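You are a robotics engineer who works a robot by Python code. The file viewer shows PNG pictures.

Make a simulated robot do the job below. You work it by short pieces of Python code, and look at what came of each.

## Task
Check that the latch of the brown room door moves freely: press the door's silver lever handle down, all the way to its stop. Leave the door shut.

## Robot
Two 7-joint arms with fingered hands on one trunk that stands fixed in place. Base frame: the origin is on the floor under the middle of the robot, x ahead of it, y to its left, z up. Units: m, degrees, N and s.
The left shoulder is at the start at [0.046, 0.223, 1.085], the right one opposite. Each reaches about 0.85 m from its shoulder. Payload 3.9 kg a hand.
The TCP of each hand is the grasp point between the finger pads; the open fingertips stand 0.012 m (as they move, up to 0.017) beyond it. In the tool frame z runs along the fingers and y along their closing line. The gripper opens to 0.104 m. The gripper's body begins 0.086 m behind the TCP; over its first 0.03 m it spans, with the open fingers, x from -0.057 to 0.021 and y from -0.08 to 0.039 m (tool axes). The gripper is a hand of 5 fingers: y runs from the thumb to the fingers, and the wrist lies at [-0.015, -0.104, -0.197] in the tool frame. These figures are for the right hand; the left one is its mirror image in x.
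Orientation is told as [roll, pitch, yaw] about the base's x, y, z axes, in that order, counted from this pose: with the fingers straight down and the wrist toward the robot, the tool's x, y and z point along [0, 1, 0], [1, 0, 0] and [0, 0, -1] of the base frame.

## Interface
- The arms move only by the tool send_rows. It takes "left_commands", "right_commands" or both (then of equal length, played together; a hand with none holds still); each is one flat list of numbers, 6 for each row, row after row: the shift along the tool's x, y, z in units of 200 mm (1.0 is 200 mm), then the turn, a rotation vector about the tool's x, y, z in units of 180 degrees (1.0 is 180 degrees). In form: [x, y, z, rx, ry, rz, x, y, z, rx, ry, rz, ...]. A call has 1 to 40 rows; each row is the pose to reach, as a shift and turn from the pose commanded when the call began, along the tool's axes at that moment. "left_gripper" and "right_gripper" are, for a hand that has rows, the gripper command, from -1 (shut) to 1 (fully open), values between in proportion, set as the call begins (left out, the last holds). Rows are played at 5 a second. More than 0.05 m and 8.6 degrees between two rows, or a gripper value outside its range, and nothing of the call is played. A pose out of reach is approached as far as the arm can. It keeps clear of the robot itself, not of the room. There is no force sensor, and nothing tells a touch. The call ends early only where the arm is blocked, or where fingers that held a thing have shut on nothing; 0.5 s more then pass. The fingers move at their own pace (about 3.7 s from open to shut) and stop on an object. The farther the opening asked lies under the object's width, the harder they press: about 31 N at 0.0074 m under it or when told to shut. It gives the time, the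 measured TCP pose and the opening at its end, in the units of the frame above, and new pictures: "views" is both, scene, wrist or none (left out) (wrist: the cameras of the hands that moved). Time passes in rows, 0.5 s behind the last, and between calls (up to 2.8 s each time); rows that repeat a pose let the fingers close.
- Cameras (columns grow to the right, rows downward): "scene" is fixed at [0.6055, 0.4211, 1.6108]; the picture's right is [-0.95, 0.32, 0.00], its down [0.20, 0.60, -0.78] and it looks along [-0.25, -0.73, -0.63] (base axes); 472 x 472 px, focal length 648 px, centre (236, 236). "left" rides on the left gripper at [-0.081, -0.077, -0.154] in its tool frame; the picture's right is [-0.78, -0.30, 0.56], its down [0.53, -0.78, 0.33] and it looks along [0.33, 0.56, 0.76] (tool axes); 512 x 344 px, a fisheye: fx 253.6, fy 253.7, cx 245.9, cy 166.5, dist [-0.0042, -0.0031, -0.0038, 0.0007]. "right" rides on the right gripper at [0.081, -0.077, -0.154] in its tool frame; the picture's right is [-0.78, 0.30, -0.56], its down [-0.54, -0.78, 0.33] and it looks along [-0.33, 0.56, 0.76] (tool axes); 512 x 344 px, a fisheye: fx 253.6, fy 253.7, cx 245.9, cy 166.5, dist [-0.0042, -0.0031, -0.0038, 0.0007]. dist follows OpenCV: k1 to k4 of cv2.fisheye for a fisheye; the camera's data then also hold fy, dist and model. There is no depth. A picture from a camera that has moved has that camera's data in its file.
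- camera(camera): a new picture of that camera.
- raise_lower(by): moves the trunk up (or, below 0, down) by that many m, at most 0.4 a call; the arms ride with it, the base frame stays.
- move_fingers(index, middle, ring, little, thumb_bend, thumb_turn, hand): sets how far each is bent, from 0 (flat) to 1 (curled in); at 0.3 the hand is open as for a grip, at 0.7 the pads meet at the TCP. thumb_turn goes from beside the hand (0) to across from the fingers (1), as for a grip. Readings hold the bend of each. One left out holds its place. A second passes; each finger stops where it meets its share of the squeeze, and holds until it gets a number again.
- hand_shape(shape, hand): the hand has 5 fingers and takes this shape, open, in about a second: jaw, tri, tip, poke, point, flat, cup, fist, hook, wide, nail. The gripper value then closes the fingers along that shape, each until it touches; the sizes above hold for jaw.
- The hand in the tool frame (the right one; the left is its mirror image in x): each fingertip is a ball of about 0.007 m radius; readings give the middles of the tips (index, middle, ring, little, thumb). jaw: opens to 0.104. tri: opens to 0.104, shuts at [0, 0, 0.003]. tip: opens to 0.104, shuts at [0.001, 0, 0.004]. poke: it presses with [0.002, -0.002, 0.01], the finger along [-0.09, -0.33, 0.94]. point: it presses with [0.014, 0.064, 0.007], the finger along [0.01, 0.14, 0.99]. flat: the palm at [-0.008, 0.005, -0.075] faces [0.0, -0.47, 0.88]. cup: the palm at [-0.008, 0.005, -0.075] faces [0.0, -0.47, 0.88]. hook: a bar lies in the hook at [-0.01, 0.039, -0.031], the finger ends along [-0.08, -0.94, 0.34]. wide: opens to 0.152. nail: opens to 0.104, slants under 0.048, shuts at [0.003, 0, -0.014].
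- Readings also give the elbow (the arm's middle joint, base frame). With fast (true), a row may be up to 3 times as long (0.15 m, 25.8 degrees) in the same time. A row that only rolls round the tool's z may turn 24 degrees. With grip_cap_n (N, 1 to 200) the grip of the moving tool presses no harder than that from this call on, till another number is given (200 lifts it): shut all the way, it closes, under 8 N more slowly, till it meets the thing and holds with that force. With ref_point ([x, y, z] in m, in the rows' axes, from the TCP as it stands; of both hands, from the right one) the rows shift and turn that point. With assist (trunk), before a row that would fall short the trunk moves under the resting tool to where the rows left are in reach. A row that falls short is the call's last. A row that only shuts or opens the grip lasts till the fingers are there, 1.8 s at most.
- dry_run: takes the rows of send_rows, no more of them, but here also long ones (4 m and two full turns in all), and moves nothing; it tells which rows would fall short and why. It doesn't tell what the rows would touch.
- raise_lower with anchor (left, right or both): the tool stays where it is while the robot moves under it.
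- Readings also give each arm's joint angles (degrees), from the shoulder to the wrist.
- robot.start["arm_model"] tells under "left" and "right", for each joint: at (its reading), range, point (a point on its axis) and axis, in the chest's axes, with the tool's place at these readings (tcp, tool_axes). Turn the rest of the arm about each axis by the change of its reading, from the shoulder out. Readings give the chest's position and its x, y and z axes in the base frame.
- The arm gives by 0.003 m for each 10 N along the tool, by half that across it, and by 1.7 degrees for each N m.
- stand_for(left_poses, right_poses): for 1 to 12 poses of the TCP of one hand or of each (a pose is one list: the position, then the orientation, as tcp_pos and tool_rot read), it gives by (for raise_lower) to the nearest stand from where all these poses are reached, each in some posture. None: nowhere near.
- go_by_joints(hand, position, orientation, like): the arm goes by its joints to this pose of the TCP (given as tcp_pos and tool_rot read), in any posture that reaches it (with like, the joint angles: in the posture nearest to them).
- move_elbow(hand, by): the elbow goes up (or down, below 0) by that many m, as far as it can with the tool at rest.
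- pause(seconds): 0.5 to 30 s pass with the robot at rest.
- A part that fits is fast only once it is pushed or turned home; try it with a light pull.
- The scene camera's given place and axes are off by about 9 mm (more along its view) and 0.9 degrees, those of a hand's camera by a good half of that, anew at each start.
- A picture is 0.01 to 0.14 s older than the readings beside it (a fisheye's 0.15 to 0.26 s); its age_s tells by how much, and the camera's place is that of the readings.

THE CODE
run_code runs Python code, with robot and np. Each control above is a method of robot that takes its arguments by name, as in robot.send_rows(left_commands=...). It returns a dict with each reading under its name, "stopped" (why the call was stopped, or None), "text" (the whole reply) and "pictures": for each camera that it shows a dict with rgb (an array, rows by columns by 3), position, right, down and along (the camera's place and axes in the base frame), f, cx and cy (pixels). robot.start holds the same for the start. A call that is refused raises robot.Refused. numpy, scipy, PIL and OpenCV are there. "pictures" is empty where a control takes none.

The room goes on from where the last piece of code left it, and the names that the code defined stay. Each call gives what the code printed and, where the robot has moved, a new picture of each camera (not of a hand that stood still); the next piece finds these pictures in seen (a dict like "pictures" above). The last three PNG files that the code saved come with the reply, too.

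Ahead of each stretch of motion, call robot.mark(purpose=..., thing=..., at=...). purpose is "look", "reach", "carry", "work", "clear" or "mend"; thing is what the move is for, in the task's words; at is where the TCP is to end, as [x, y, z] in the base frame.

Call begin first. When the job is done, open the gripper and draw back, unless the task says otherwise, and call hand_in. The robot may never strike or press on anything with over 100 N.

Request:
begin()

```text
The code runs in /workdir/runs/start0.
t: 0.0
left_tcp_pos: [0.572, 0.1477, 1.1409]
left_tool_rot: [0.1, 0.0, 0.0]
left_finger_gap: 0.1036
left_shape: jaw
left_bend: [0.3, 0.3, 0.3, 0.3, 0.3, 0.97]
left_fingertips: [[-0.0067, 0.0586, 0.0023], [0.0112, 0.0591, 0.0039], [0.0282, 0.0602, 0.0], [0.0429, 0.0571, -0.0188], [0.0001, -0.0589, 0.0014]]
left_joint angles: [104.0, 25.4, -50.4, 83.8, 58.5, -109.5, 43.3]
left_elbow: [0.3437, 0.3484, 1.1331]
right_tcp_pos: [0.3634, -0.2417, 1.1813]
right_tool_rot: [0.0, 0.1, 0.0]
right_finger_gap: 0.1038
right_shape: jaw
right_bend: [0.3, 0.3, 0.3, 0.3, 0.3, 0.97]
right_fingertips: [[0.0057, 0.0584, 0.003], [-0.0111, 0.0588, 0.0035], [-0.0281, 0.0593, -0.0002], [-0.0425, 0.0567, -0.0187], [-0.0003, -0.0591, 0.0018]]
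right_joint angles: [13.9, 133.8, 34.7, 116.6, -57.5, 71.3, -134.5]
right_elbow: [0.0331, -0.4517, 1.3217]
trunk travel left (down, up): [-0.205, 0.186]
chest position: [0.0066, 0.0001, 1.0881]
chest axes: [[0.9921, 0.0001, -0.1252], [0.0, 1.0, 0.0006], [0.1252, -0.0006, 0.9921]]
at 0 s; pictures: scene, right, left
```

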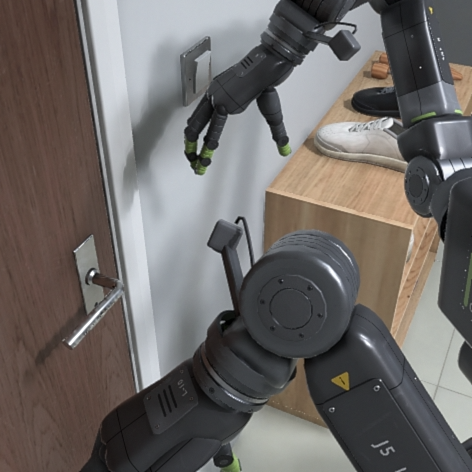

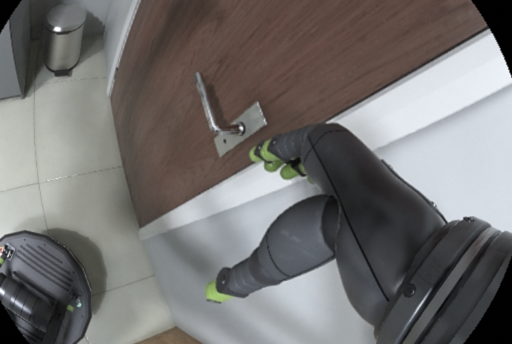

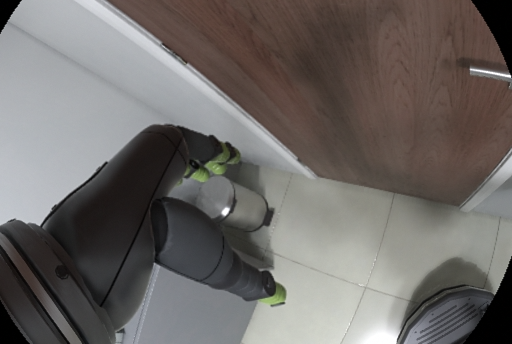

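```python
from PIL import Image
import cv2
S=robot.start
print(S.keys())
P=S['pictures']
for k,v in P.items():
    print(k,{a:b for a,b in v.items() if a!='rgb'})
    Image.fromarray(np.array(v['rgb'],dtype=np.uint8)).save(f'{k}0.png')
print(S['arm_model'])
def crop(p,x0,y0,x1,y1,s,name):
    im=Image.fromarray(np.array(p['rgb'],dtype=np.uint8)).crop((x0,y0,x1,y1)).resize(((x1-x0)*s,(y1-y0)*s),Image.BICUBIC)
    im.save(name)
crop(P['scene'],40,220,160,370,7,'a.png')
crop(P['right'],175,55,295,175,8,'b.png')
crop(P['left'],432,35,512,115,10,'c.png')
```

```text
dict_keys(['stopped', 'text', 't', 'left_tcp_pos', 'left_tool_rot', 'left_finger_gap', 'left_shape', 'left_bend', 'left_fingertips', 'left_joint angles', 'left_elbow', 'right_tcp_pos', 'right_tool_rot', 'right_finger_gap', 'right_shape', 'right_bend', 'right_fingertips', 'right_joint angles', 'right_elbow', 'trunk travel left (down, up)', 'chest position', 'chest axes', 'pictures', 'arm_model'])
scene {'position': array([0.6055, 0.4211, 1.6108]), 'right': array([-0.9461,  0.3239,  0.    ]), 'down': array([ 0.2045,  0.5972, -0.7756]), 'along': array([-0.2512, -0.7338, -0.6312]), 'f': 648.4, 'cx': 236.0, 'cy': 236.0, 'age_s': 0.022}
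right {'position': array([ 0.2868, -0.1612,  1.3366]), 'right': array([ 0.2977, -0.7765,  0.5554]), 'down': array([-0.7772, -0.535 , -0.3314]), 'along': array([ 0.5544, -0.333 , -0.7627]), 'f': 253.6, 'cx': 245.9, 'cy': 166.5, 'fy': 253.7, 'dist': array([-0.0042, -0.0031, -0.0038,  0.0007]), 'model': 'fisheye', 'age_s': 0.237}
left {'position': array([0.4953, 0.0682, 1.295 ]), 'right': array([-0.2961, -0.7756, -0.5575]), 'down': array([-0.777 ,  0.5351, -0.3318]), 'along': array([ 0.5557,  0.3349, -0.761 ]), 'f': 253.6, 'cx': 245.9, 'cy': 166.5, 'fy': 253.7, 'dist': array([-0.0042, -0.0031, -0.0038,  0.0007]), 'model': 'fisheye', 'age_s': 0.193}
{'left': {'at': [103.96, 25.39, -50.43, 83.83, 58.5, -109.49, 43.29], 'range': [[-66.0, 170.0], [-23.0, 147.0], [-147.0, 147.0], [2.0, 144.0], [-164.0, 164.0], [-115.0, 115.0], [-172.0, 172.0]], 'point': [[0.0388, 0.1542, 0.0004], [0.0388, 0.2237, 0.0004], [0.125, 0.2658, 0.0219], [0.3293, 0.3503, 0.086], [0.3715, 0.2978, 0.1583], [0.4248, 0.165, 0.3059], [0.4632, 0.1649, 0.2665]], 'axis': [[-0.0001, -1.0, 0.0006], [-0.2423, 0.0006, 0.9702], [-0.8765, -0.4289, -0.2187], [0.4518, -0.5759, -0.6814], [-0.2595, 0.6459, -0.7179], [-0.4917, -0.7282, -0.4774], [-0.697, 0.0005, 0.7171]], 'slides': [False, False, False, False, False, False, False], 'tcp': [0.5531, 0.1498, 0.1233], 'tool_axes': [[0.0, 1.0, -0.0007], [0.9921, 0.0001, 0.1251], [0.1251, -0.0007, -0.9921]]}, 'right': {'at': [13.95, 133.78, 34.72, 116.63, -57.46, 71.35, -134.53], 'range': [[-66.0, 170.0], [-23.0, 147.0], [-147.0, 147.0], [2.0, 144.0], [-164.0, 164.0], [-115.0, 115.0], [-172.0, 172.0]], 'point': [[0.0388, -0.1529, 0.0006], [0.0388, -0.2224, 0.0006], [0.0223, -0.2933, 0.0667], [-0.0021, -0.4509, 0.2327], [0.0688, -0.3949, 0.2726], [0.2125, -0.2559, 0.3205], [0.2509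, -0.2559, 0.2811]], 'axis': [[-0.0001, -1.0, 0.0006], [-0.9703, -0.0001, -0.242], [-0.1675, -0.7216, 0.6717], [-0.6962, 0.569, 0.4377], [0.6991, 0.6759, 0.2332], [-0.512, 0.7009, -0.4966], [0.6965, 0.0003, -0.7176]], 'slides': [False, False, False, False, False, False, False], 'tcp': [0.3407, -0.2408, 0.1378], 'tool_axes': [[-0.0007, 1.0, -0.0002], [0.9922, 0.0007, 0.1244], [0.1244, -0.0001, -0.9922]]}}
at 0 s; pictures: a.png, b.png, c.png
```

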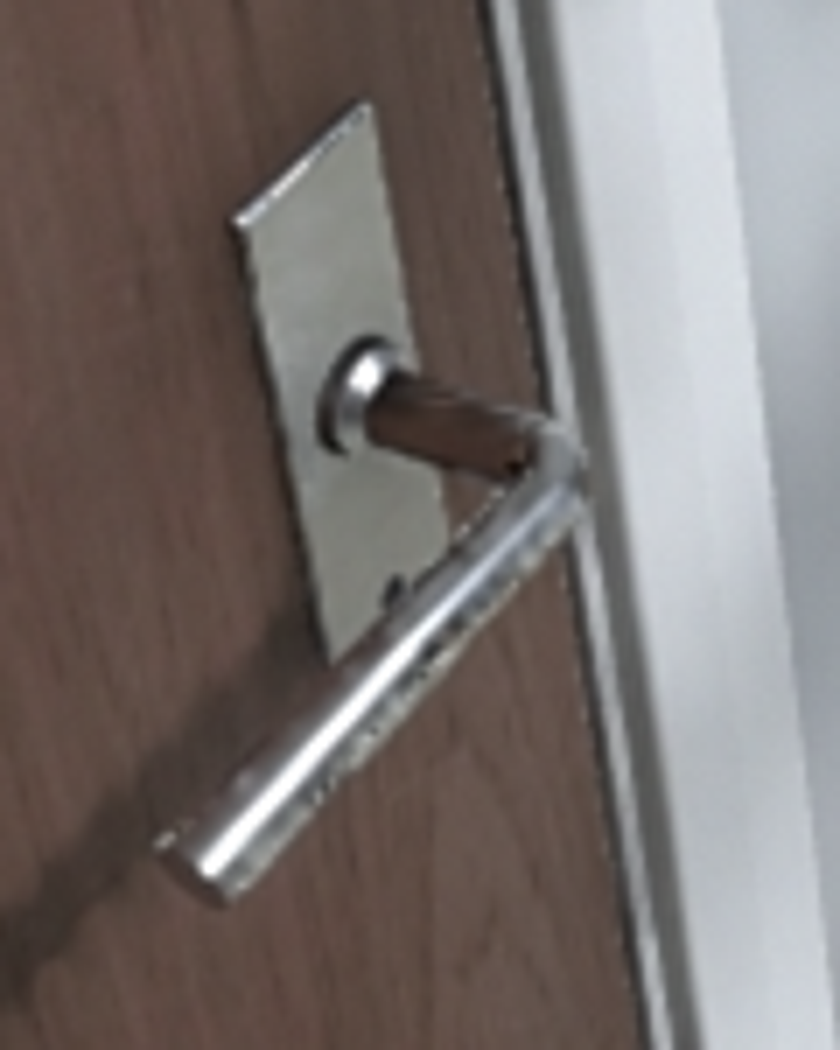

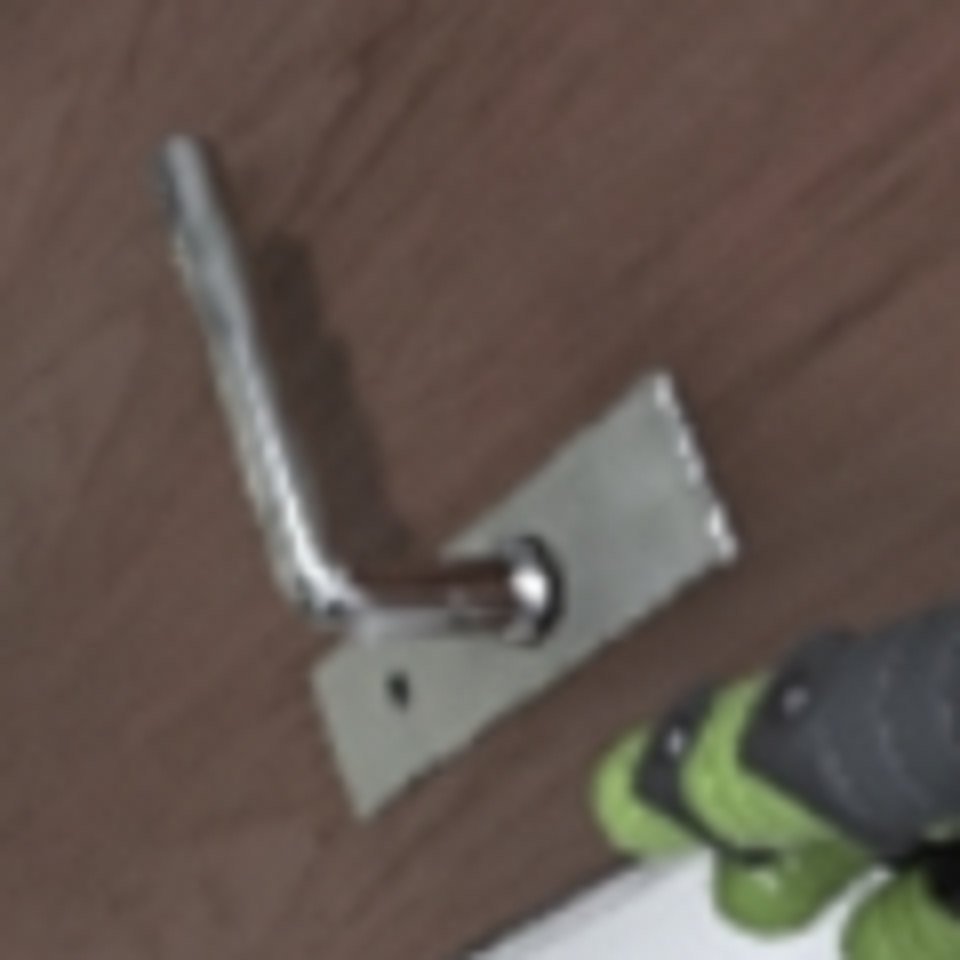

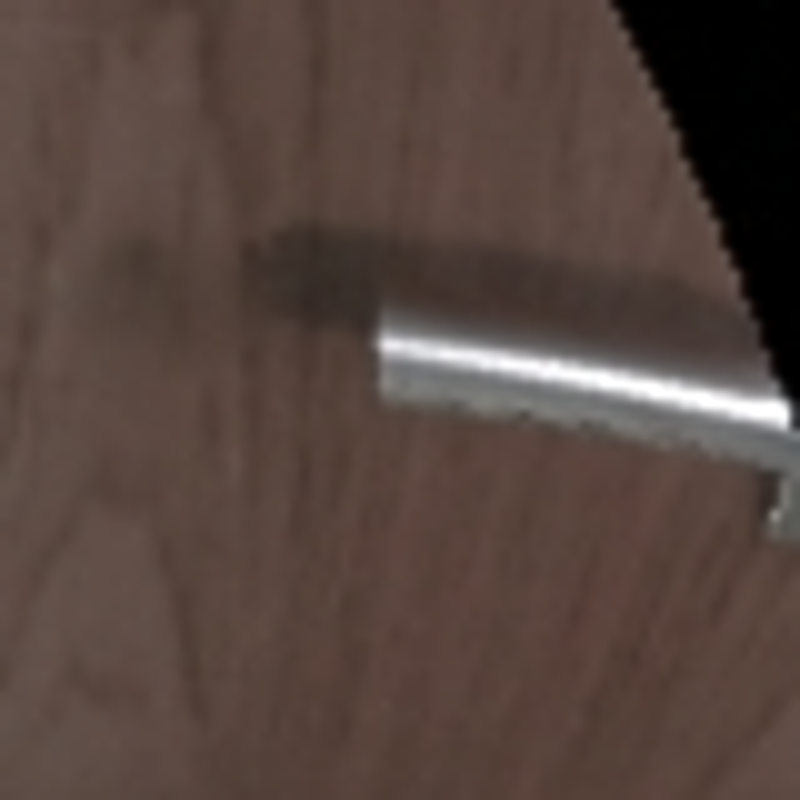

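```python
np.set_printoptions(precision=4,suppress=True)
def ray(p,u,v):
    if p.get('model')=='fisheye':
        x=(u-p['cx'])/p['f']; y=(v-p['cy'])/p['fy']
        td=np.hypot(x,y); k=p['dist']; t=td
        for _ in range(30):
            t=td/(1+k[0]*t**2+k[1]*t**4+k[2]*t**6+k[3]*t**8)
        d=np.array([x/td*np.sin(t),y/td*np.sin(t),np.cos(t)])
    else:
        d=np.array([(u-p['cx'])/p['f'],(v-p['cy'])/p['f'],1])
    d=d[0]*p['right']+d[1]*p['down']+d[2]*p['along']
    return np.array(p['position']),d/np.linalg.norm(d)
def proj(p,X):
    d=np.array(X)-p['position']; x,y,z=d@p['right'],d@p['down'],d@p['along']
    if p.get('model')=='fisheye':
        r=np.hypot(x,y); t=np.arctan2(r,z);k=p['dist']
        td=t*(1+k[0]*t**2+k[1]*t**4+k[2]*t**6+k[3]*t**8)
        return np.array([p['cx']+p['f']*td*x/r,p['cy']+p['fy']*td*y/r])
    return np.array([p['cx']+p['f']*x/z,p['cy']+p['f']*y/z])
def tri(rs):
    A=np.zeros((3,3));b=np.zeros(3)
    for o,d in rs:
        M=np.eye(3)-np.outer(d,d);A+=M;b+=M@o
    X=np.linalg.solve(A,b)
    return X,[round(float(np.linalg.norm(np.cross(X-o,d))),4) for o,d in rs]
sa=lambda u,v:(40+u/7,220+v/7)
rb=lambda u,v:(175+u/8-.5,55+v/8-.5)
lc=lambda u,v:(432+u/10-.5,35+v/10-.5)
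pts={'TL':dict(scene=sa(243,226),right=rb(657,374)),
'TR':dict(scene=sa(372,105),right=rb(728,556)),
'BL':dict(scene=sa(332,665),right=rb(311,673)),
'key':dict(scene=sa(396,592),right=rb(399,690)),
'base':dict(scene=sa(385,405),right=rb(505,597)),
'bend':dict(scene=sa(550,462),right=rb(322,597)),
'tip':dict(scene=sa(194,874),right=rb(182,146),left=lc(380,348))}
W={}
for k,v in pts.items():
    W[k],e=tri([ray(P[c],*uv) for c,uv in v.items()]);print(k,W[k],e)
print(tri([ray(P[c],*pts['tip'][c]) for c in ('left','right')]))
print(tri([ray(P[c],*pts['tip'][c]) for c in ('scene','right')]))
print(tri([ray(P[c],*pts['tip'][c]) for c in ('scene','left')]))
def floor(p,u,v,z=0):
    o,d=ray(p,u,v);return o+d*(z-o[2])/d[2]
print(floor(P['right'],139,228),floor(P['right'],110,95),floor(P['left'],318,177),floor(P['left'],460,207))
crop(P['right'],0,0,512,344,3,'a.png');crop(P['left'],0,0,512,344,3,'b.png');crop(P['scene'],0,0,472,472,2,'c.png')
```

```text
TL [ 0.5983 -0.2504  1.0692] [0.0043, 0.0043]
TR [ 0.5699 -0.2805  1.0674] [0.0042, 0.0042]
BL [ 0.593  -0.2518  0.9395] [0.0064, 0.0064]
key [ 0.583  -0.2633  0.9548] [0.0029, 0.0029]
base [ 0.5787 -0.2605  1.0086] [0.0037, 0.0037]
bend [ 0.5499 -0.2263  1.0115] [0.0, 0.0]
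tip [ 0.6275 -0.1455  1.015 ] [0.0037, 0.0027, 0.0032]
(array([ 0.6244, -0.1456,  1.0199]), [0.0013, 0.0013])
(array([ 0.6295, -0.1444,  1.0139]), [0.0026, 0.0026])
(array([ 0.629 , -0.1534,  1.0045]), [0.0023, 0.0023])
[ 0.5441 -0.3038  0.    ] [1.1216 0.2637 0.    ] [1.0971 0.2488 0.    ] [ 0.5351 -0.3198 -0.    ]
at 0 s; pictures: a.png, b.png, c.png
```

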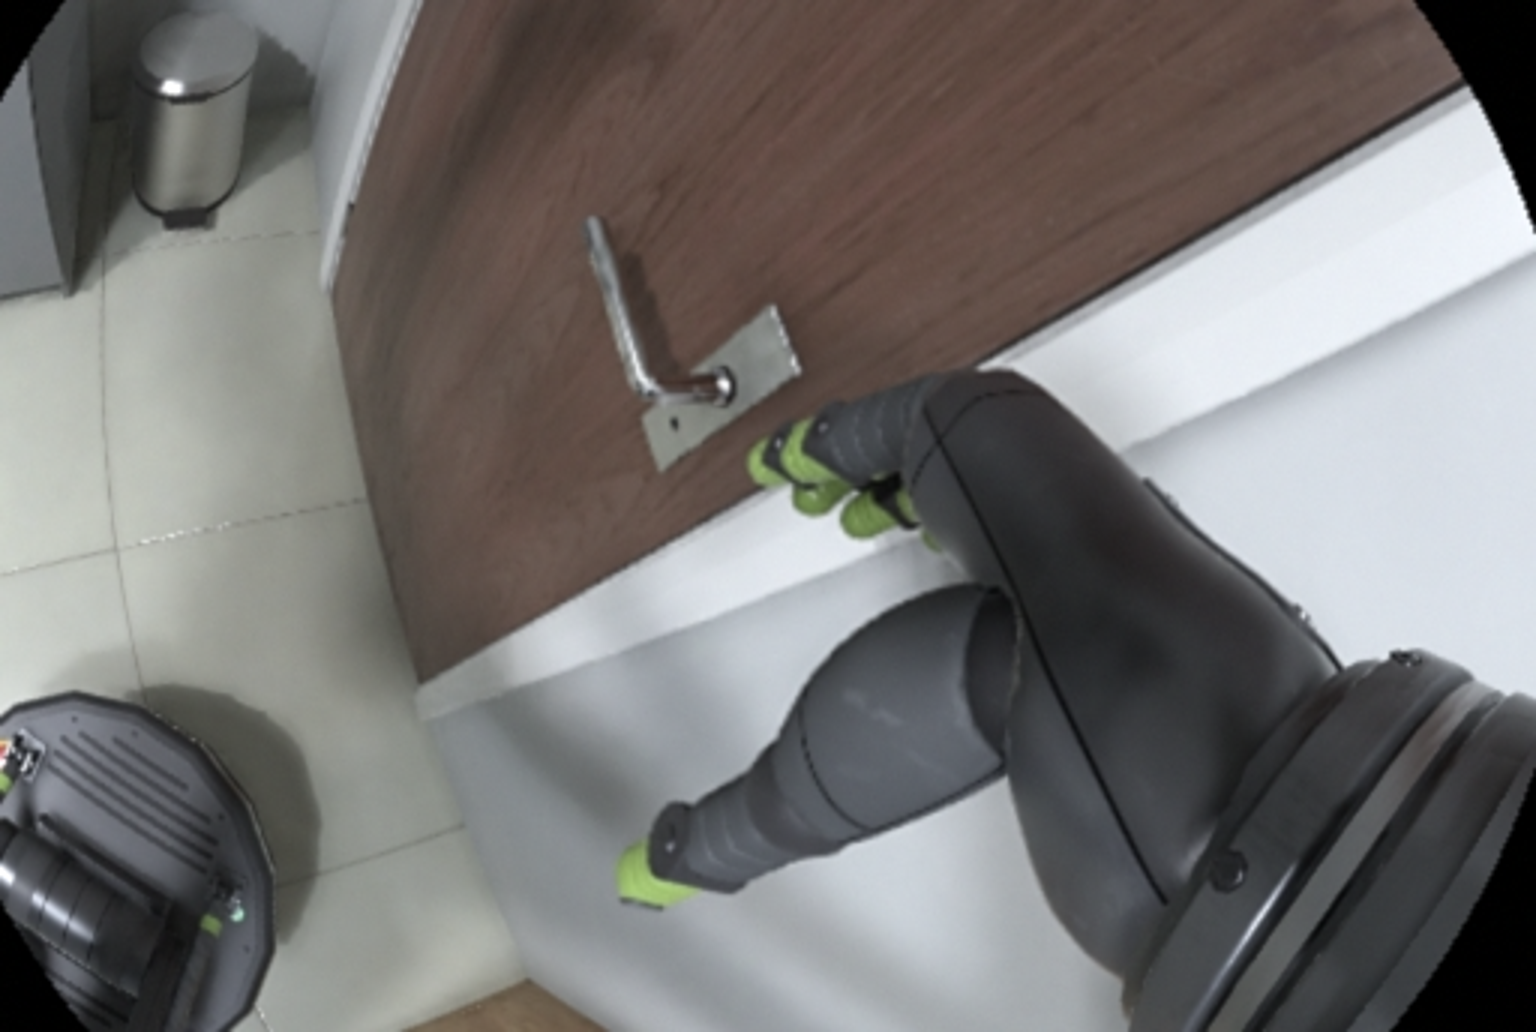

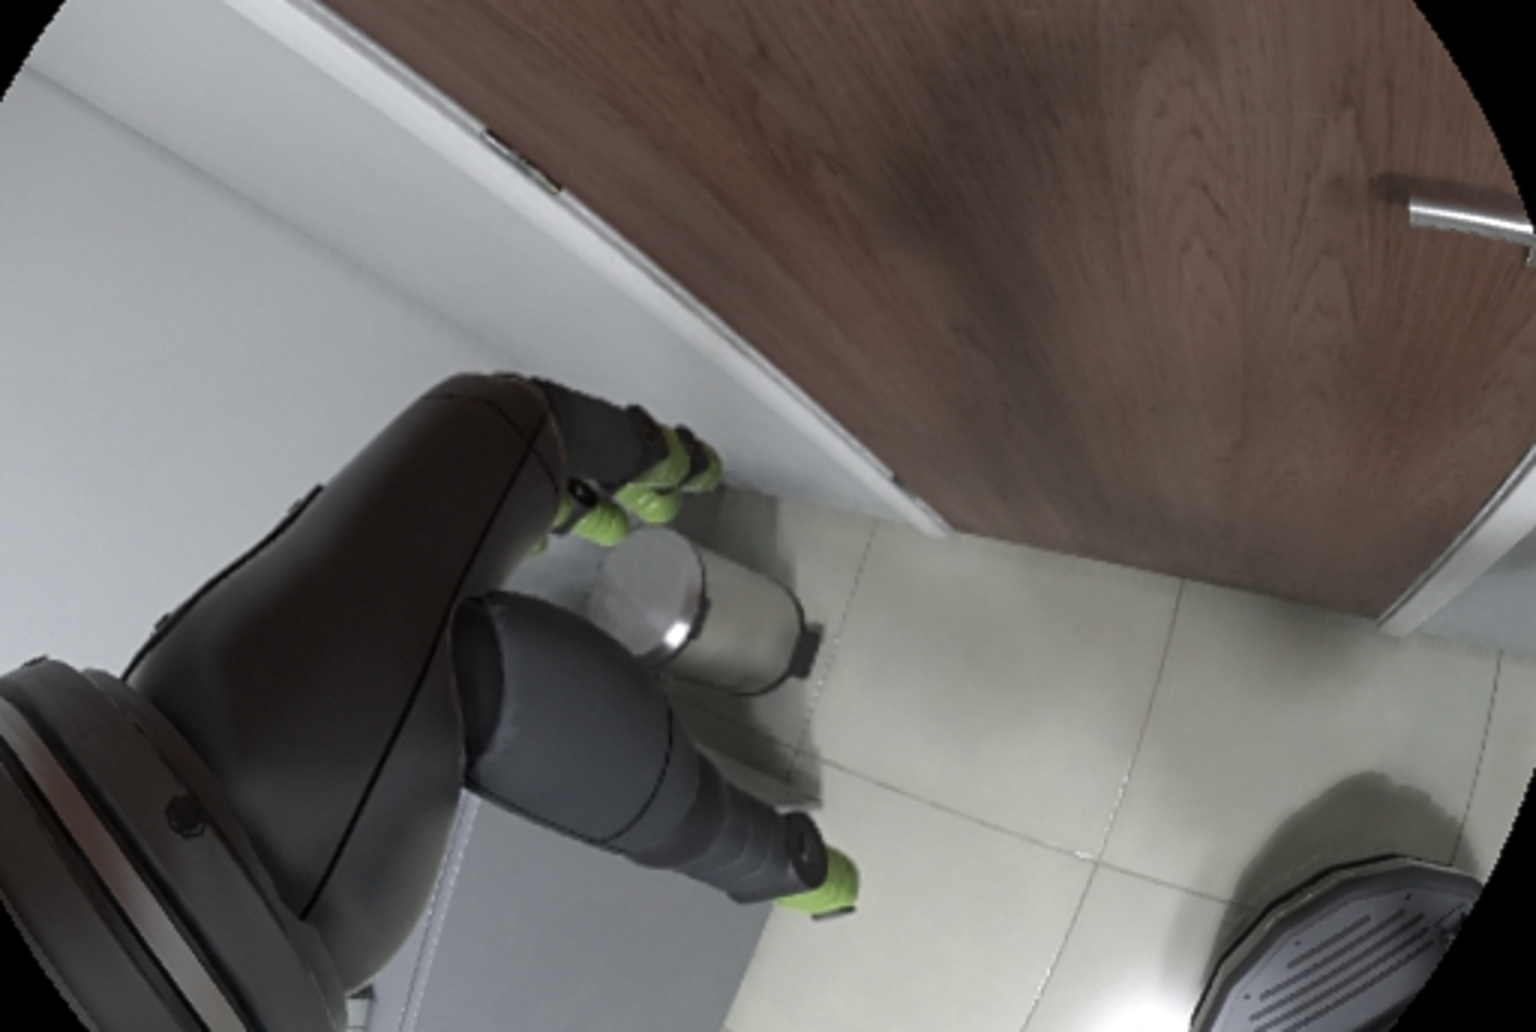

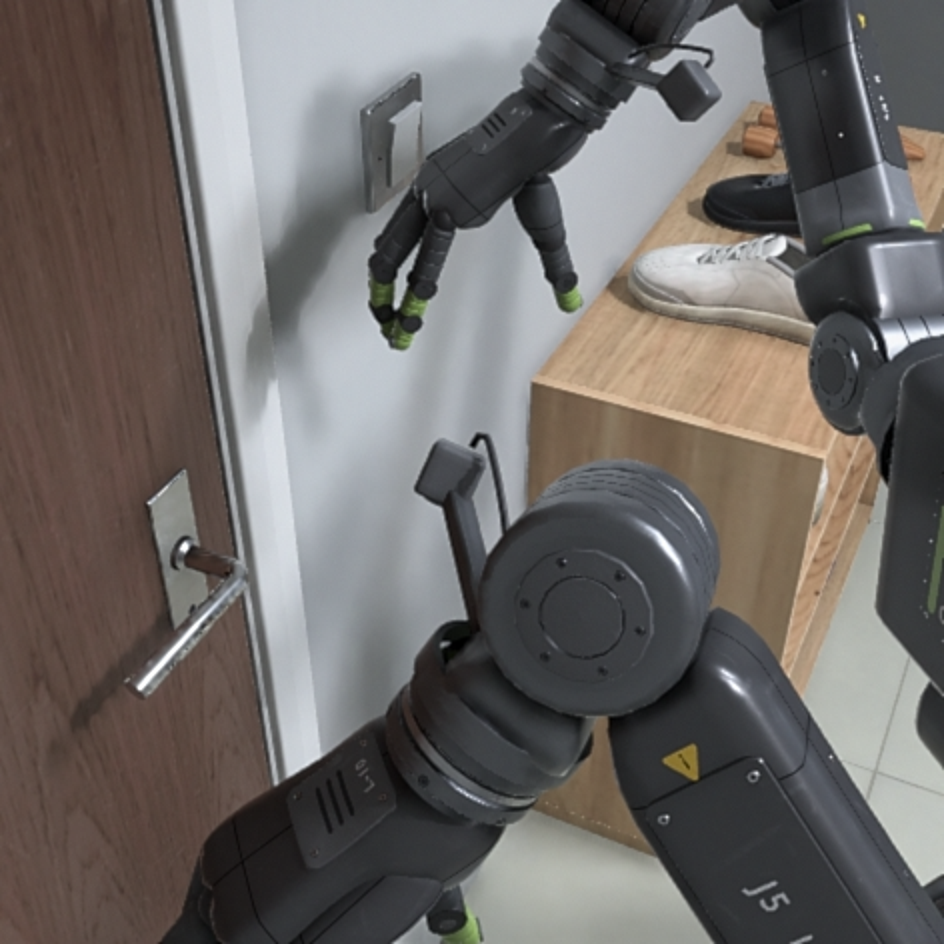

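```python
from scipy.spatial.transform import Rotation as Rot, Slerp
R0=np.array([[0,1,0],[1,0,0],[0,0,-1.]]).T
def Rof(rpy): return Rot.from_euler('xyz',rpy,degrees=True).as_matrix()@R0
def rpy(R): return Rot.from_matrix(R@R0.T).as_euler('xyz',degrees=True)
ang=np.radians(45.2)
U=np.array([np.cos(ang),np.sin(ang),0]);N=np.array([np.sin(ang),-np.cos(ang),0]);Z=np.array([0,0,1.])
piv=np.array([0.549,-0.226,1.013])
for k,v in W.items(): print(k,(v-piv)@U,(v-piv)@N,(v-piv)@Z)
Rp=Rof([0,-28,np.degrees(ang)-90])
print(Rp, Rp@[0,.88,.47],Rp@[0,-.47,.88])
def rows(p0,Ra,poses):
    out=[]
    for p,R in poses:
        out+=list(Ra.T@(p-p0)/0.2)+list(Rot.from_matrix(Ra.T@R).as_rotvec()/np.pi)
    return [float(x) for x in out]
def arc(p,R,deg):
    Q=Rot.from_rotvec(-N*np.radians(deg)).as_matrix()
    return piv+Q@(p-piv),Q@R
print(arc(piv+0.11*U,Rp,45)[0])
for hand,sx,r in (('right',1,0.073),('left',-1,0.06)):
    c=np.array([-0.011*sx,0.088,-0.024])
    pc=piv+r*U+0.009*Z-Rp@c
    p0=np.array(S[hand+'_tcp_pos']);Ra=Rof(S[hand+'_tool_rot'])
    poses=[(pc+0.04*Z-0.02*N,Rp),(pc,Rp)]+[arc(pc,Rp,d) for d in range(8,60,8)]
    r=robot.dry_run(**{hand+'_commands':rows(p0,Ra,poses)})
    print(hand,pc,r)
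```

```text
TL 0.017449650593361 0.052183834474883534 0.05619577880902216
TR -0.023920479856240927 0.05320248391594555 0.05435820172614192
BL 0.01271070743470187 0.04937793426991934 -0.07354216489720289
key -0.002499585615232032 0.05041829622283643 -0.05817903226000132
base -0.003571911564565399 0.04542510157203113 -0.004439257790834317
bend 0.00047399809584313806 0.0008435044476478416 -0.0014834029166403973
tip 0.112488623834523 -0.0010290983227228979 0.0019908120882039526
[[ 0.7046  0.6265  0.3331]
 [ 0.7096 -0.6222 -0.3308]
 [ 0.      0.4695 -0.8829]] [ 0.7079 -0.703  -0.0019] [-0.0013  0.0013 -0.9976]
[ 0.6038 -0.1708  0.9352]
right [ 0.5611 -0.1196  0.9595] {'stopped': None, 'text': 'right hand would fall short: row 1, 2, 3, 4, 5, 6, 7, 8, 9 (row 1: joint 2, 6 at its end (1 is at the shoulder); short by 0.103 m and 19.0 degrees; another posture of the arm reaches the last pose; with assist the robot looks for a place from which the rows are in reach)\nright fingertips at the last pose, as now bent (base frame): [[0.557, -0.197, 0.924], [0.551, -0.205, 0.938], [0.545, -0.208, 0.954], [0.541, -0.198, 0.975], [0.449, -0.158, 0.899]]', 'right hand would fall short': 'row 1, 2, 3, 4, 5, 6, 7, 8, 9 (row 1: joint 2, 6 at its end (1 is at the shoulder); short by 0.103 m and 19.0 degrees; another posture of the arm reaches the last pose; with assist the robot looks for a place from which the rows are in reach)', 'right fingertips at the last pose, as now bent (base frame)': [[0.557, -0.197, 0.924], [0.551, -0.205, 0.938], [0.545, -0.208, 0.954], [0.541, -0.198, 0.975], [0.449, -0.158, 0.899]], 'pictures': {}}
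left [ 0.5364 -0.1444  0.9595] {'stopped': None, 'text': 'every row is in reach\nleft fingertips at the last pose, as now bent (base frame): [[0.539, -0.215, 0.963], [0.546, -0.21, 0.949], [0.554, -0.2, 0.937], [0.561, -0.177, 0.933], [0.436, -0.171, 0.928]]', 'every row is in reach': '', 'left fingertips at the last pose, as now bent (base frame)': [[0.539, -0.215, 0.963], [0.546, -0.21, 0.949], [0.554, -0.2, 0.937], [0.561, -0.177, 0.933], [0.436, -0.171, 0.928]], 'pictures': {}}
at 0 s; pictures: scene
```

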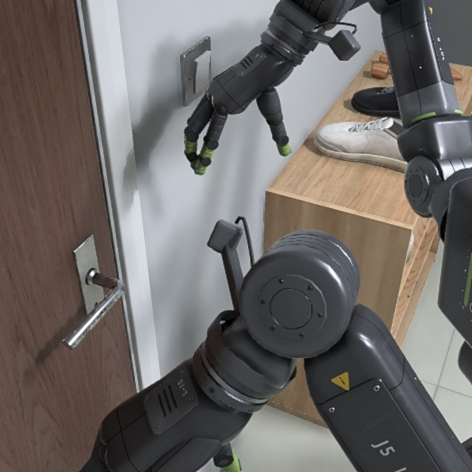

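```python
robot.mark(purpose='reach',thing='silver lever handle',at=[0.536,-0.144,0.96])
r=robot.hand_shape(shape='flat',hand='left')
print(r['text'])
```

```text
t: 0.9
left_tcp_pos: [0.5724, 0.1473, 1.1408]
left_tool_rot: [0.2, 0.0, 0.0]
left_finger_gap: 0.0
left_shape: flat
left_bend: [0.03, 0.01, 0.03, 0.04, 0.34, 0.19]
left_fingertips: [[-0.0111, 0.0921, -0.0193], [0.0108, 0.104, -0.0172], [0.0321, 0.0948, -0.0203], [0.0528, 0.0731, -0.0318], [-0.0487, 0.0531, -0.0442]]
left_joint angles: [104.0, 25.3, -50.5, 83.7, 58.5, -109.5, 43.3]
left_elbow: [0.3457, 0.3478, 1.1333]
right_tcp_pos: [0.3639, -0.2421, 1.1811]
right_tool_rot: [0.0, 0.2, 0.0]
right_finger_gap: 0.1038
right_shape: jaw
right_bend: [0.3, 0.3, 0.3, 0.3, 0.3, 0.97]
right_fingertips: [[0.0057, 0.0584, 0.003], [-0.0111, 0.0588, 0.0035], [-0.0281, 0.0593, -0.0002], [-0.0425, 0.0567, -0.0187], [-0.0003, -0.0591, 0.0018]]
right_joint angles: [13.9, 133.7, 34.7, 116.6, -57.5, 71.4, -134.6]
right_elbow: [0.0331, -0.4517, 1.3217]
trunk travel left (down, up): [-0.205, 0.186]
chest position: [0.0068, 0.0001, 1.0881]
chest axes: [[0.9921, 0.0001, -0.1252], [0.0, 1.0, 0.0006], [0.1252, -0.0006, 0.9921]]
at 1 s; pictures: scene, left
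```

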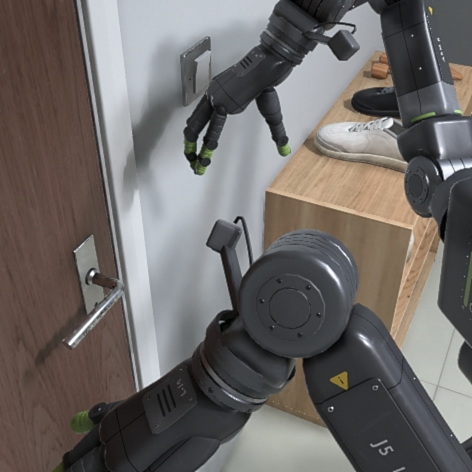

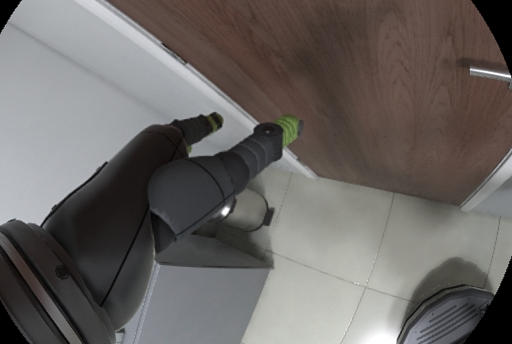

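```python
cur=robot.camera(camera='left'); print(cur['text'])
tips=np.array(cur.get('left_fingertips',r['left_fingertips']))
F=np.array([0,.883,.4695]);Np=np.array([0,-.4695,.883]);X=np.array([1.,0,0])
Rc=Rot.from_rotvec(-N*np.radians(2)).as_matrix()@Rp
c=0.031*X+0.056*F+(-0.0624+0.0075)*Np   # underside of ring finger
pc=piv+0.092*U+0.009*Z-Rc@c
ph=pc+0.03*Z-0.012*N
loc=lambda p:np.array([(p-piv)@U,(p-piv)@N,(p-piv)@Z])
print(pc,ph,[loc(ph+Rc@t) for t in tips])
p0=np.array(r['left_tcp_pos']);Ra=Rof(r['left_tool_rot'])
sl=Slerp([0,1],Rot.from_matrix([Ra,Rc]))
n=13;poses=[]
mid=ph+0.07*Z-0.05*N+0.04*U
for i in range(1,n+1):
    t=i/n;s=t*t*(3-2*t)
    poses.append(((1-s)**2*p0+2*s*(1-s)*mid+s*s*ph,sl(s).as_matrix()))
prev=p0
for p,R in poses:
    print(round(np.linalg.norm(p-prev),3),loc(p+R@tips[1]));prev=p
cmd=rows(p0,Ra,poses)
d=robot.dry_run(left_commands=cmd);print(d['text'])
if 'every row is in reach' in d['text']:
    robot.mark(purpose='reach',thing='silver lever handle',at=[float(x) for x in ph])
    r=robot.send_rows(left_commands=cmd);print(r['text'])
    pcmd,Rcmd=ph.copy(),Rc.copy();print(pcmd,rpy(Rcmd))
```

```text
taken
[ 0.5509 -0.1446  0.9682] [ 0.5424 -0.1361  0.9982] [array([0.0501, 0.0043, 0.0458]), array([0.0721, 0.0157, 0.0488]), array([0.0934, 0.0062, 0.0465]), array([ 0.114 , -0.0184,  0.0457]), array([ 0.0127, -0.0419,  0.0508])]
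0.008 [ 0.3553 -0.175   0.1433]
0.021 [ 0.3362 -0.1609  0.1386]
0.031 [ 0.308  -0.1403  0.1316]
0.037 [ 0.2742 -0.1159  0.1227]
0.04 [ 0.2377 -0.09    0.1127]
0.04 [ 0.2015 -0.065   0.102 ]
0.037 [ 0.1678 -0.0423  0.0911]
0.032 [ 0.1384 -0.0232  0.0805]
0.027 [ 0.1141 -0.0082  0.0706]
0.021 [0.0955 0.0029 0.0619]
0.015 [0.0825 0.0102 0.055 ]
0.009 [0.0748 0.0144 0.0505]
0.003 [0.0721 0.0157 0.0488]
every row is in reach
left fingertips at the last pose, as now bent (base frame): [[0.586, -0.192, 1.061], [0.611, -0.184, 1.065], [0.618, -0.162, 1.063], [0.615, -0.13, 1.061], [0.527, -0.185, 1.066]]
t: 4.7
left_tcp_pos: [0.542, -0.1351, 1.0014]
left_tool_rot: [-2.6, -28.0, -43.6]
left_finger_gap: 0.0
left_shape: flat
left_bend: [0.0, 0.0, 0.0, 0.02, 0.7, 0.0]
left_fingertips: [[-0.0123, 0.0981, -0.0256], [0.0099, 0.1055, -0.0186], [0.033, 0.098, -0.024], [0.0541, 0.0734, -0.0326], [-0.0398, 0.0554, -0.0467]]
left_joint angles: [82.6, 14.0, -65.2, 100.1, 41.5, -58.5, 40.7]
left_elbow: [0.3602, 0.2824, 1.0159]
right_tcp_pos: [0.3646, -0.2418, 1.1813]
right_tool_rot: [0.0, 0.2, 0.0]
right_finger_gap: 0.1038
right_shape: jaw
right_bend: [0.3, 0.3, 0.3, 0.3, 0.3, 0.97]
right_fingertips: [[0.0057, 0.0584, 0.003], [-0.0111, 0.0588, 0.0035], [-0.0281, 0.0593, -0.0002], [-0.0425, 0.0567, -0.0187], [-0.0003, -0.0591, 0.0018]]
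right_joint angles: [13.8, 133.8, 34.7, 116.7, -57.5, 71.3, -134.5]
right_elbow: [0.0331, -0.4517, 1.3217]
left joints allow a turn about the tool's z of: [150.0, -150.0]
trunk travel left (down, up): [-0.205, 0.186]
chest position: [0.0069, -0.0007, 1.0899]
chest axes: [[0.9922, 0.0002, -0.1244], [0.0, 1.0, 0.0013], [0.1244, -0.0013, 0.9922]]
[ 0.5424 -0.1361  0.9982] [ -2.2649 -27.9814 -43.7369]
at 5 s; pictures: scene, left
```

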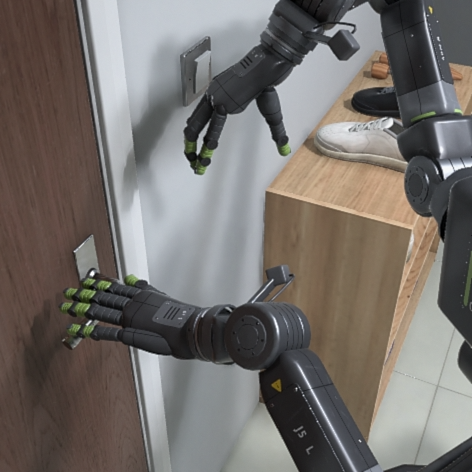

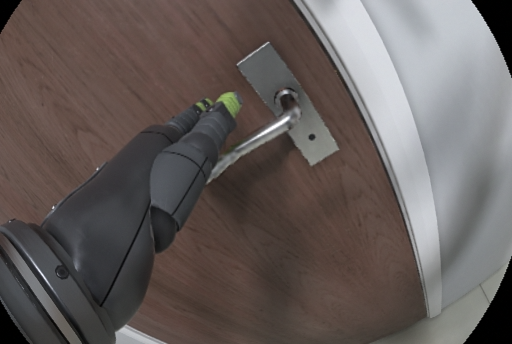

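```python
def snap():
    return {c:robot.camera(camera=c)['pictures'][c] for c in ('scene','left','right')}
P1=snap()
print({k:v for k,v in P1['left'].items() if k!='rgb'})
print(robot.camera(camera='left').keys())
tips=np.array(r['left_fingertips'])
print(np.c_[tips@X,tips@F,tips@Np])
def cropm(p,x0,y0,x1,y1,s,name,marks=()):
    im=np.array(Image.fromarray(np.array(p['rgb'],dtype=np.uint8)).crop((x0,y0,x1,y1)).resize(((x1-x0)*s,(y1-y0)*s),Image.BICUBIC))
    for Xw,col in marks:
        u,v=proj(p,Xw); o=.5 if p.get('model')=='fisheye' else 0
        cv2.circle(im,(int((u+o-x0)*s),int((v+o-y0)*s)),4,col,-1)
    Image.fromarray(im).save(name)
pm=np.array(r['left_tcp_pos']);Rm=Rof(r['left_tool_rot'])
mk=[(v,(255,0,0)) for v in W.values()]+[(pm+Rm@t,(0,0,255)) for t in tips]
cropm(P1['scene'],40,220,160,370,7,'a.png',mk)
cropm(P1['right'],140,40,300,180,7,'b.png',mk)
cropm(P1['left'],180,30,350,200,6,'c.png',mk)
```

```text
{'position': array([ 0.3866, -0.0883,  1.1048]), 'right': array([-0.5653, -0.5689, -0.5973]), 'down': array([-0.0193,  0.733 , -0.6799]), 'along': array([ 0.8247, -0.3729, -0.4253]), 'f': 253.6, 'cx': 245.9, 'cy': 166.5, 'fy': 253.7, 'dist': array([-0.0042, -0.0031, -0.0038,  0.0007]), 'model': 'fisheye', 'age_s': 0.191}
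dict_keys(['stopped', 'text', 'taken', 'pictures'])
[[-0.0123  0.0746 -0.0687]
 [ 0.0099  0.0844 -0.066 ]
 [ 0.033   0.0753 -0.0672]
 [ 0.0541  0.0495 -0.0632]
 [-0.0398  0.027  -0.0672]]
at 5 s; pictures: a.png, b.png, c.png
```

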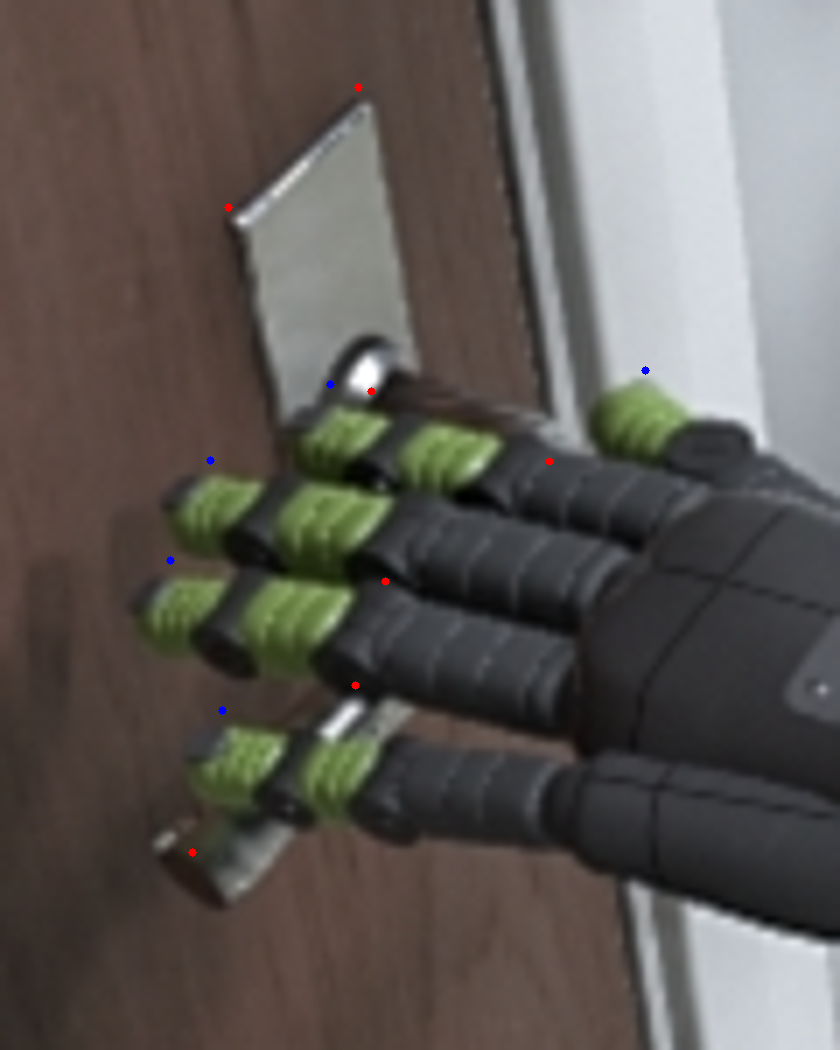

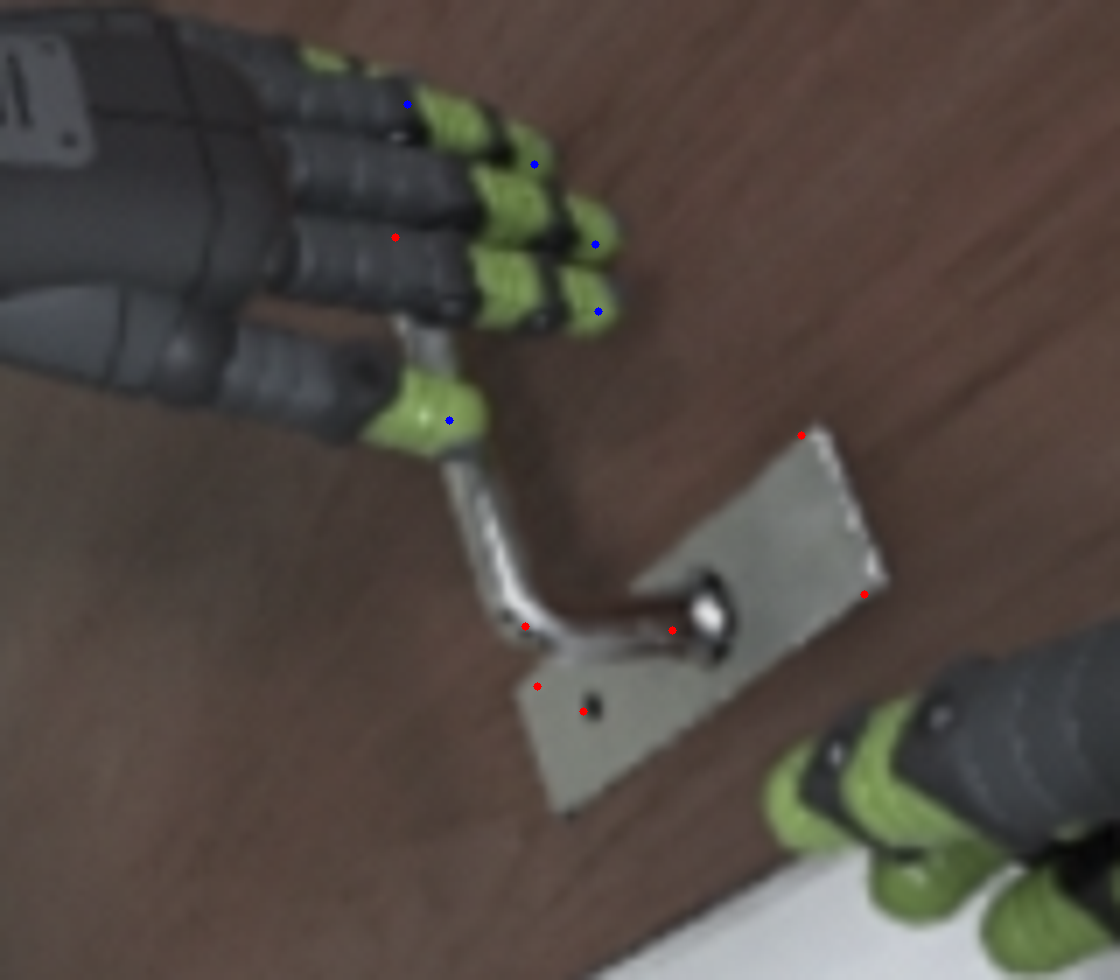

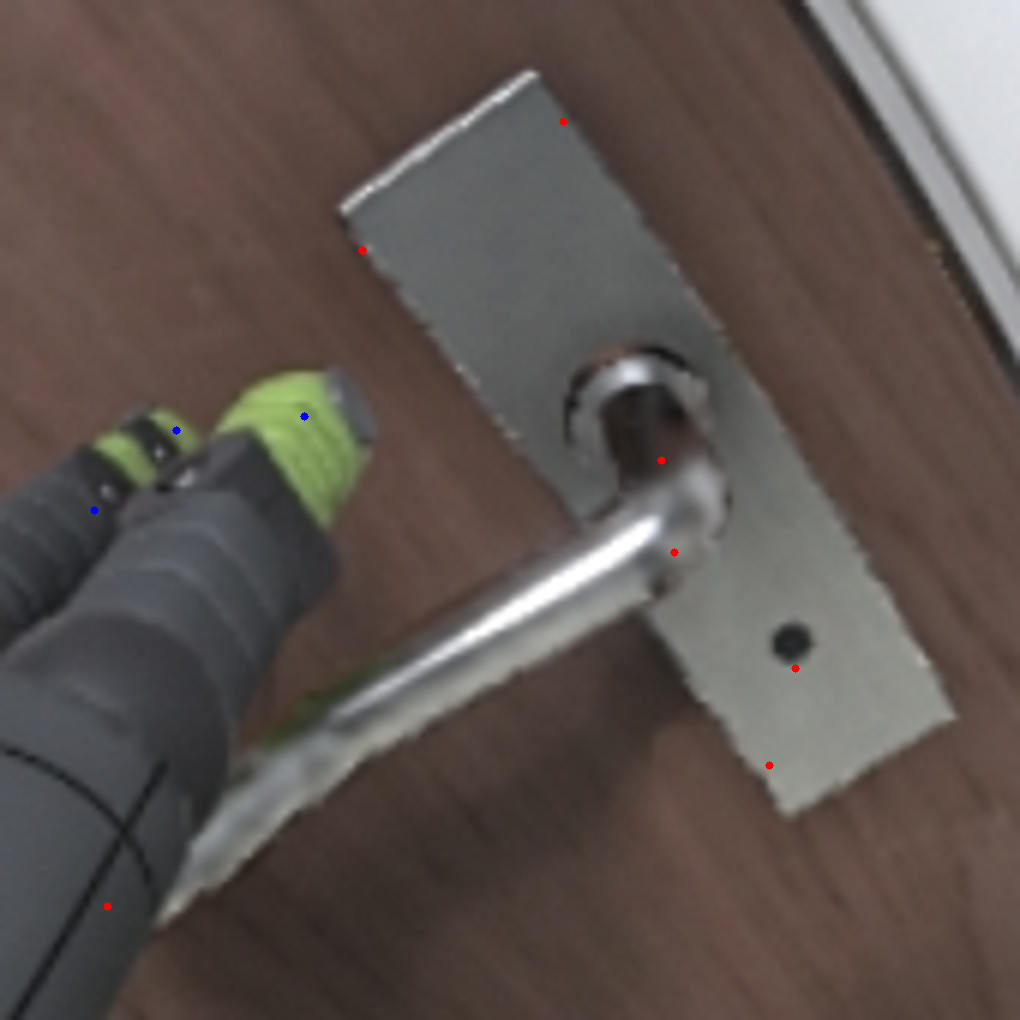

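```python
from scipy.optimize import least_squares
r1=lambda u,v:(140+u/7-.5,40+v/7-.5)
l1=lambda u,v:(180+u/6-.5,30+v/6-.5)
f3=lambda u,v:(u/3-.5,v/3-.5)
def adj(p,e):
    q=dict(p);B=np.c_[p['right'],p['down'],p['along']]
    q['position']=p['position']+B@e[:3]
    B=B@Rot.from_rotvec(e[3:]).as_matrix();q['right'],q['down'],q['along']=B.T
    return q
def model(m):
    pv=m[:3];a=m[3];u=np.array([np.cos(a),np.sin(a),0]);n=np.array([np.sin(a),-np.cos(a),0])
    L,so,w,ht,hb,hk,d0,d1=m[4:12]
    b=pv+so*n
    fl=(b+0.004*n)*[1,1,0]+[0,0,.008]
    return dict(bend=pv,tip=pv+L*u,TL=b+w*u+ht*Z,TR=b-w*u+ht*Z,BL=b+w*u-hb*Z,BR=b-w*u-hb*Z,key=b-hk*Z,rose=b-0.002*n,D0=fl-d0*u,D1=fl+d1*u)
obs=[('scene',P,'TL',sa(245,228)),('scene',P,'TR',sa(373,107)),('scene',P,'key',sa(398,596)),('scene',P,'bend',sa(548,455)),('scene',P,'tip',sa(192,872)),('scene',P,'rose',sa(365,396)),
('right',P,'TL',rb(653,374)),('right',P,'TR',rb(724,558)),('right',P,'BL',rb(311,673)),('right',P,'BR',rb(363,820)),('right',P,'key',rb(399,690)),('right',P,'bend',rb(326,600)),('right',P,'tip',rb(182,146)),('right',P,'rose',rb(524,590)),
('left',P,'tip',lc(380,340)),
('left',P1,'TL',l1(343,216)),('left',P1,'TR',l1(538,77)),('left',P1,'BL',l1(788,818)),('left',P1,'BR',l1(958,715)),('left',P1,'key',l1(791,642)),('left',P1,'bend',l1(677,500)),('left',P1,'rose',l1(636,414)),
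('right',P,'D0',f3(420,683)),('right',P,'D1',f3(333,288)),('left',P,'D0',f3(1377,618)),('left',P,'D1',f3(955,531))]
ft=[pm+Rm@t for t in tips]
fobs=[('scene',0,sa(322,440)),('scene',1,sa(203,515)),('scene',2,sa(168,612)),('scene',3,sa(222,768)),('scene',4,sa(630,420)),
('right',0,r1(594,302)),('right',1,r1(594,230)),('right',2,r1(528,153)),('right',4,r1(455,412)),
('left',0,l1(172,436)),('left',4,l1(318,418))]
sig={'scene':[.006,.006,.009,.011,.011,.011],'left':[.003,.003,.004,.006,.006,.006],'right':[.003,.003,.004,.006,.006,.006]}
def unpack(x): return x[:12],{c:x[12+6*i:18+6*i] for i,c in enumerate(sig)}
def res(x):
    m,E=unpack(x);M=model(m);o=[]
    for c,PP,k,uv in obs:o+=list((proj(adj(PP[c],E[c]),M[k])-uv)/(1.5 if k[0]=='D' else .7))
    for c,i,uv in fobs:o+=list((proj(adj(P1[c],E[c]),ft[i])-uv)/1.3)
    for c in sig:o+=list(E[c]/sig[c])
    return np.array(o)
x0=np.r_[piv,ang,.112,.052,.022,.06,.08,.055,.06,.74,np.zeros(18)]
s=least_squares(res,x0);m,E=unpack(s.x)
print(m,np.degrees(m[3]));print(np.sqrt(np.diag(np.linalg.inv(s.jac.T@s.jac)))[:12]);print(E);print(np.round(s.fun,1))
piv=m[:3].copy();ang=m[3];U=np.array([np.cos(ang),np.sin(ang),0]);N=np.array([np.sin(ang),-np.cos(ang),0]);L=m[4]
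print([loc(p) for p in ft])
```

```text
[ 0.5442 -0.2288  1.0198  0.7848  0.1151  0.0483  0.0203  0.0576  0.0906
  0.0565  0.0559  0.7326] 44.9643994997774
[0.0008 0.001  0.0008 0.0065 0.0009 0.0009 0.0003 0.0007 0.001  0.0009
 0.0065 0.0082]
{'scene': array([ 0.0023, -0.0042, -0.0111,  0.005 ,  0.0029,  0.0096]), 'left': array([ 0.0002, -0.0008, -0.0002,  0.0007, -0.0004,  0.0002]), 'right': array([ 0.0011, -0.0019,  0.0039, -0.0034, -0.0031, -0.0039])}
[-0.3 -0.  -0.2 -0.6 -0.8 -0.1  2.4  1.7  0.2 -0.  -0.6 -0.4 -0.6 -1.
 -0.3 -1.5 -0.8  0.1 -1.1  0.4 -0.2  0.3  2.5  0.8  0.8 -0.2 -0.8 -0.6
 -0.  -1.1  0.4 -0.1  0.9  0.1 -0.3 -0.3 -0.6 -0.1  0.2 -0.1  0.6  0.5
  0.  -0.5 -0.   0.3 -0.3  0.7 -0.6  1.3 -0.6  0.2 -0.2 -0.3  0.  -0.1
 -0.4  0.1 -0.5 -0.7  0.2  0.1  0.6  0.6  0.4  1.1  0.8  0.7 -0.8  0.6
  0.5  0.2 -1.9  0.9  0.4 -0.7 -1.2  0.5  0.3  0.9  0.1 -0.3 -0.1  0.1
 -0.1  0.   0.4 -0.6  1.  -0.6 -0.5 -0.6]
[array([0.0554, 0.0067, 0.0508]), array([0.0775, 0.0165, 0.0472]), array([0.1006, 0.0072, 0.0475]), array([ 0.1215, -0.0186,  0.0427]), array([ 0.0277, -0.0408,  0.0504])]
at 5 s; pictures: none, as the robot has not moved
```

```python
A1={c:adj(P1[c],E[c]) for c in P1}
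for nm,a,b in [('i tip',(322,440),(594,302)),('i dip',(385,452),(548,295)),('i pip',(505,468),(455,280)),('i base',(690,502),(305,255)),('m tip',(203,515),(594,230)),('m dip',(262,522),(556,218)),('m pip',(395,540),(462,192)),('m base',(610,585),(295,160))]:
    Xw,e=tri([ray(A1['scene'],*sa(*a)),ray(A1['right'],*r1(*b))]);print(nm,loc(Xw),e)
for nm,a,b in [('dip side',(543,322),(160,452)),('pip side',(452,305),(108,492))]:
    Xw,e=tri([ray(A1['right'],*r1(*a)),ray(A1['left'],*l1(*b))]);print(nm,loc(Xw),e)
```

```text
i tip [0.0565 0.0054 0.0514] [0.0002, 0.0002]
i dip [ 0.0563 -0.0083  0.0539] [0.0001, 0.0001]
i pip [ 0.0555 -0.0343  0.0596] [0.0005, 0.0005]
i base [ 0.0552 -0.0723  0.0672] [0.0001, 0.0001]
m tip [0.079  0.0151 0.0488] [0.0, 0.0]
m dip [0.0788 0.0021 0.0525] [0.0003, 0.0003]
m pip [ 0.0785 -0.0267  0.0601] [0.0005, 0.0005]
m base [ 0.078  -0.0701  0.068 ] [0.0012, 0.0012]
dip side [ 0.0515 -0.0113  0.0528] [0.0015, 0.0015]
pip side [ 0.0522 -0.0356  0.0569] [0.0011, 0.0011]
at 5 s; pictures: none, as the robot has not moved
```

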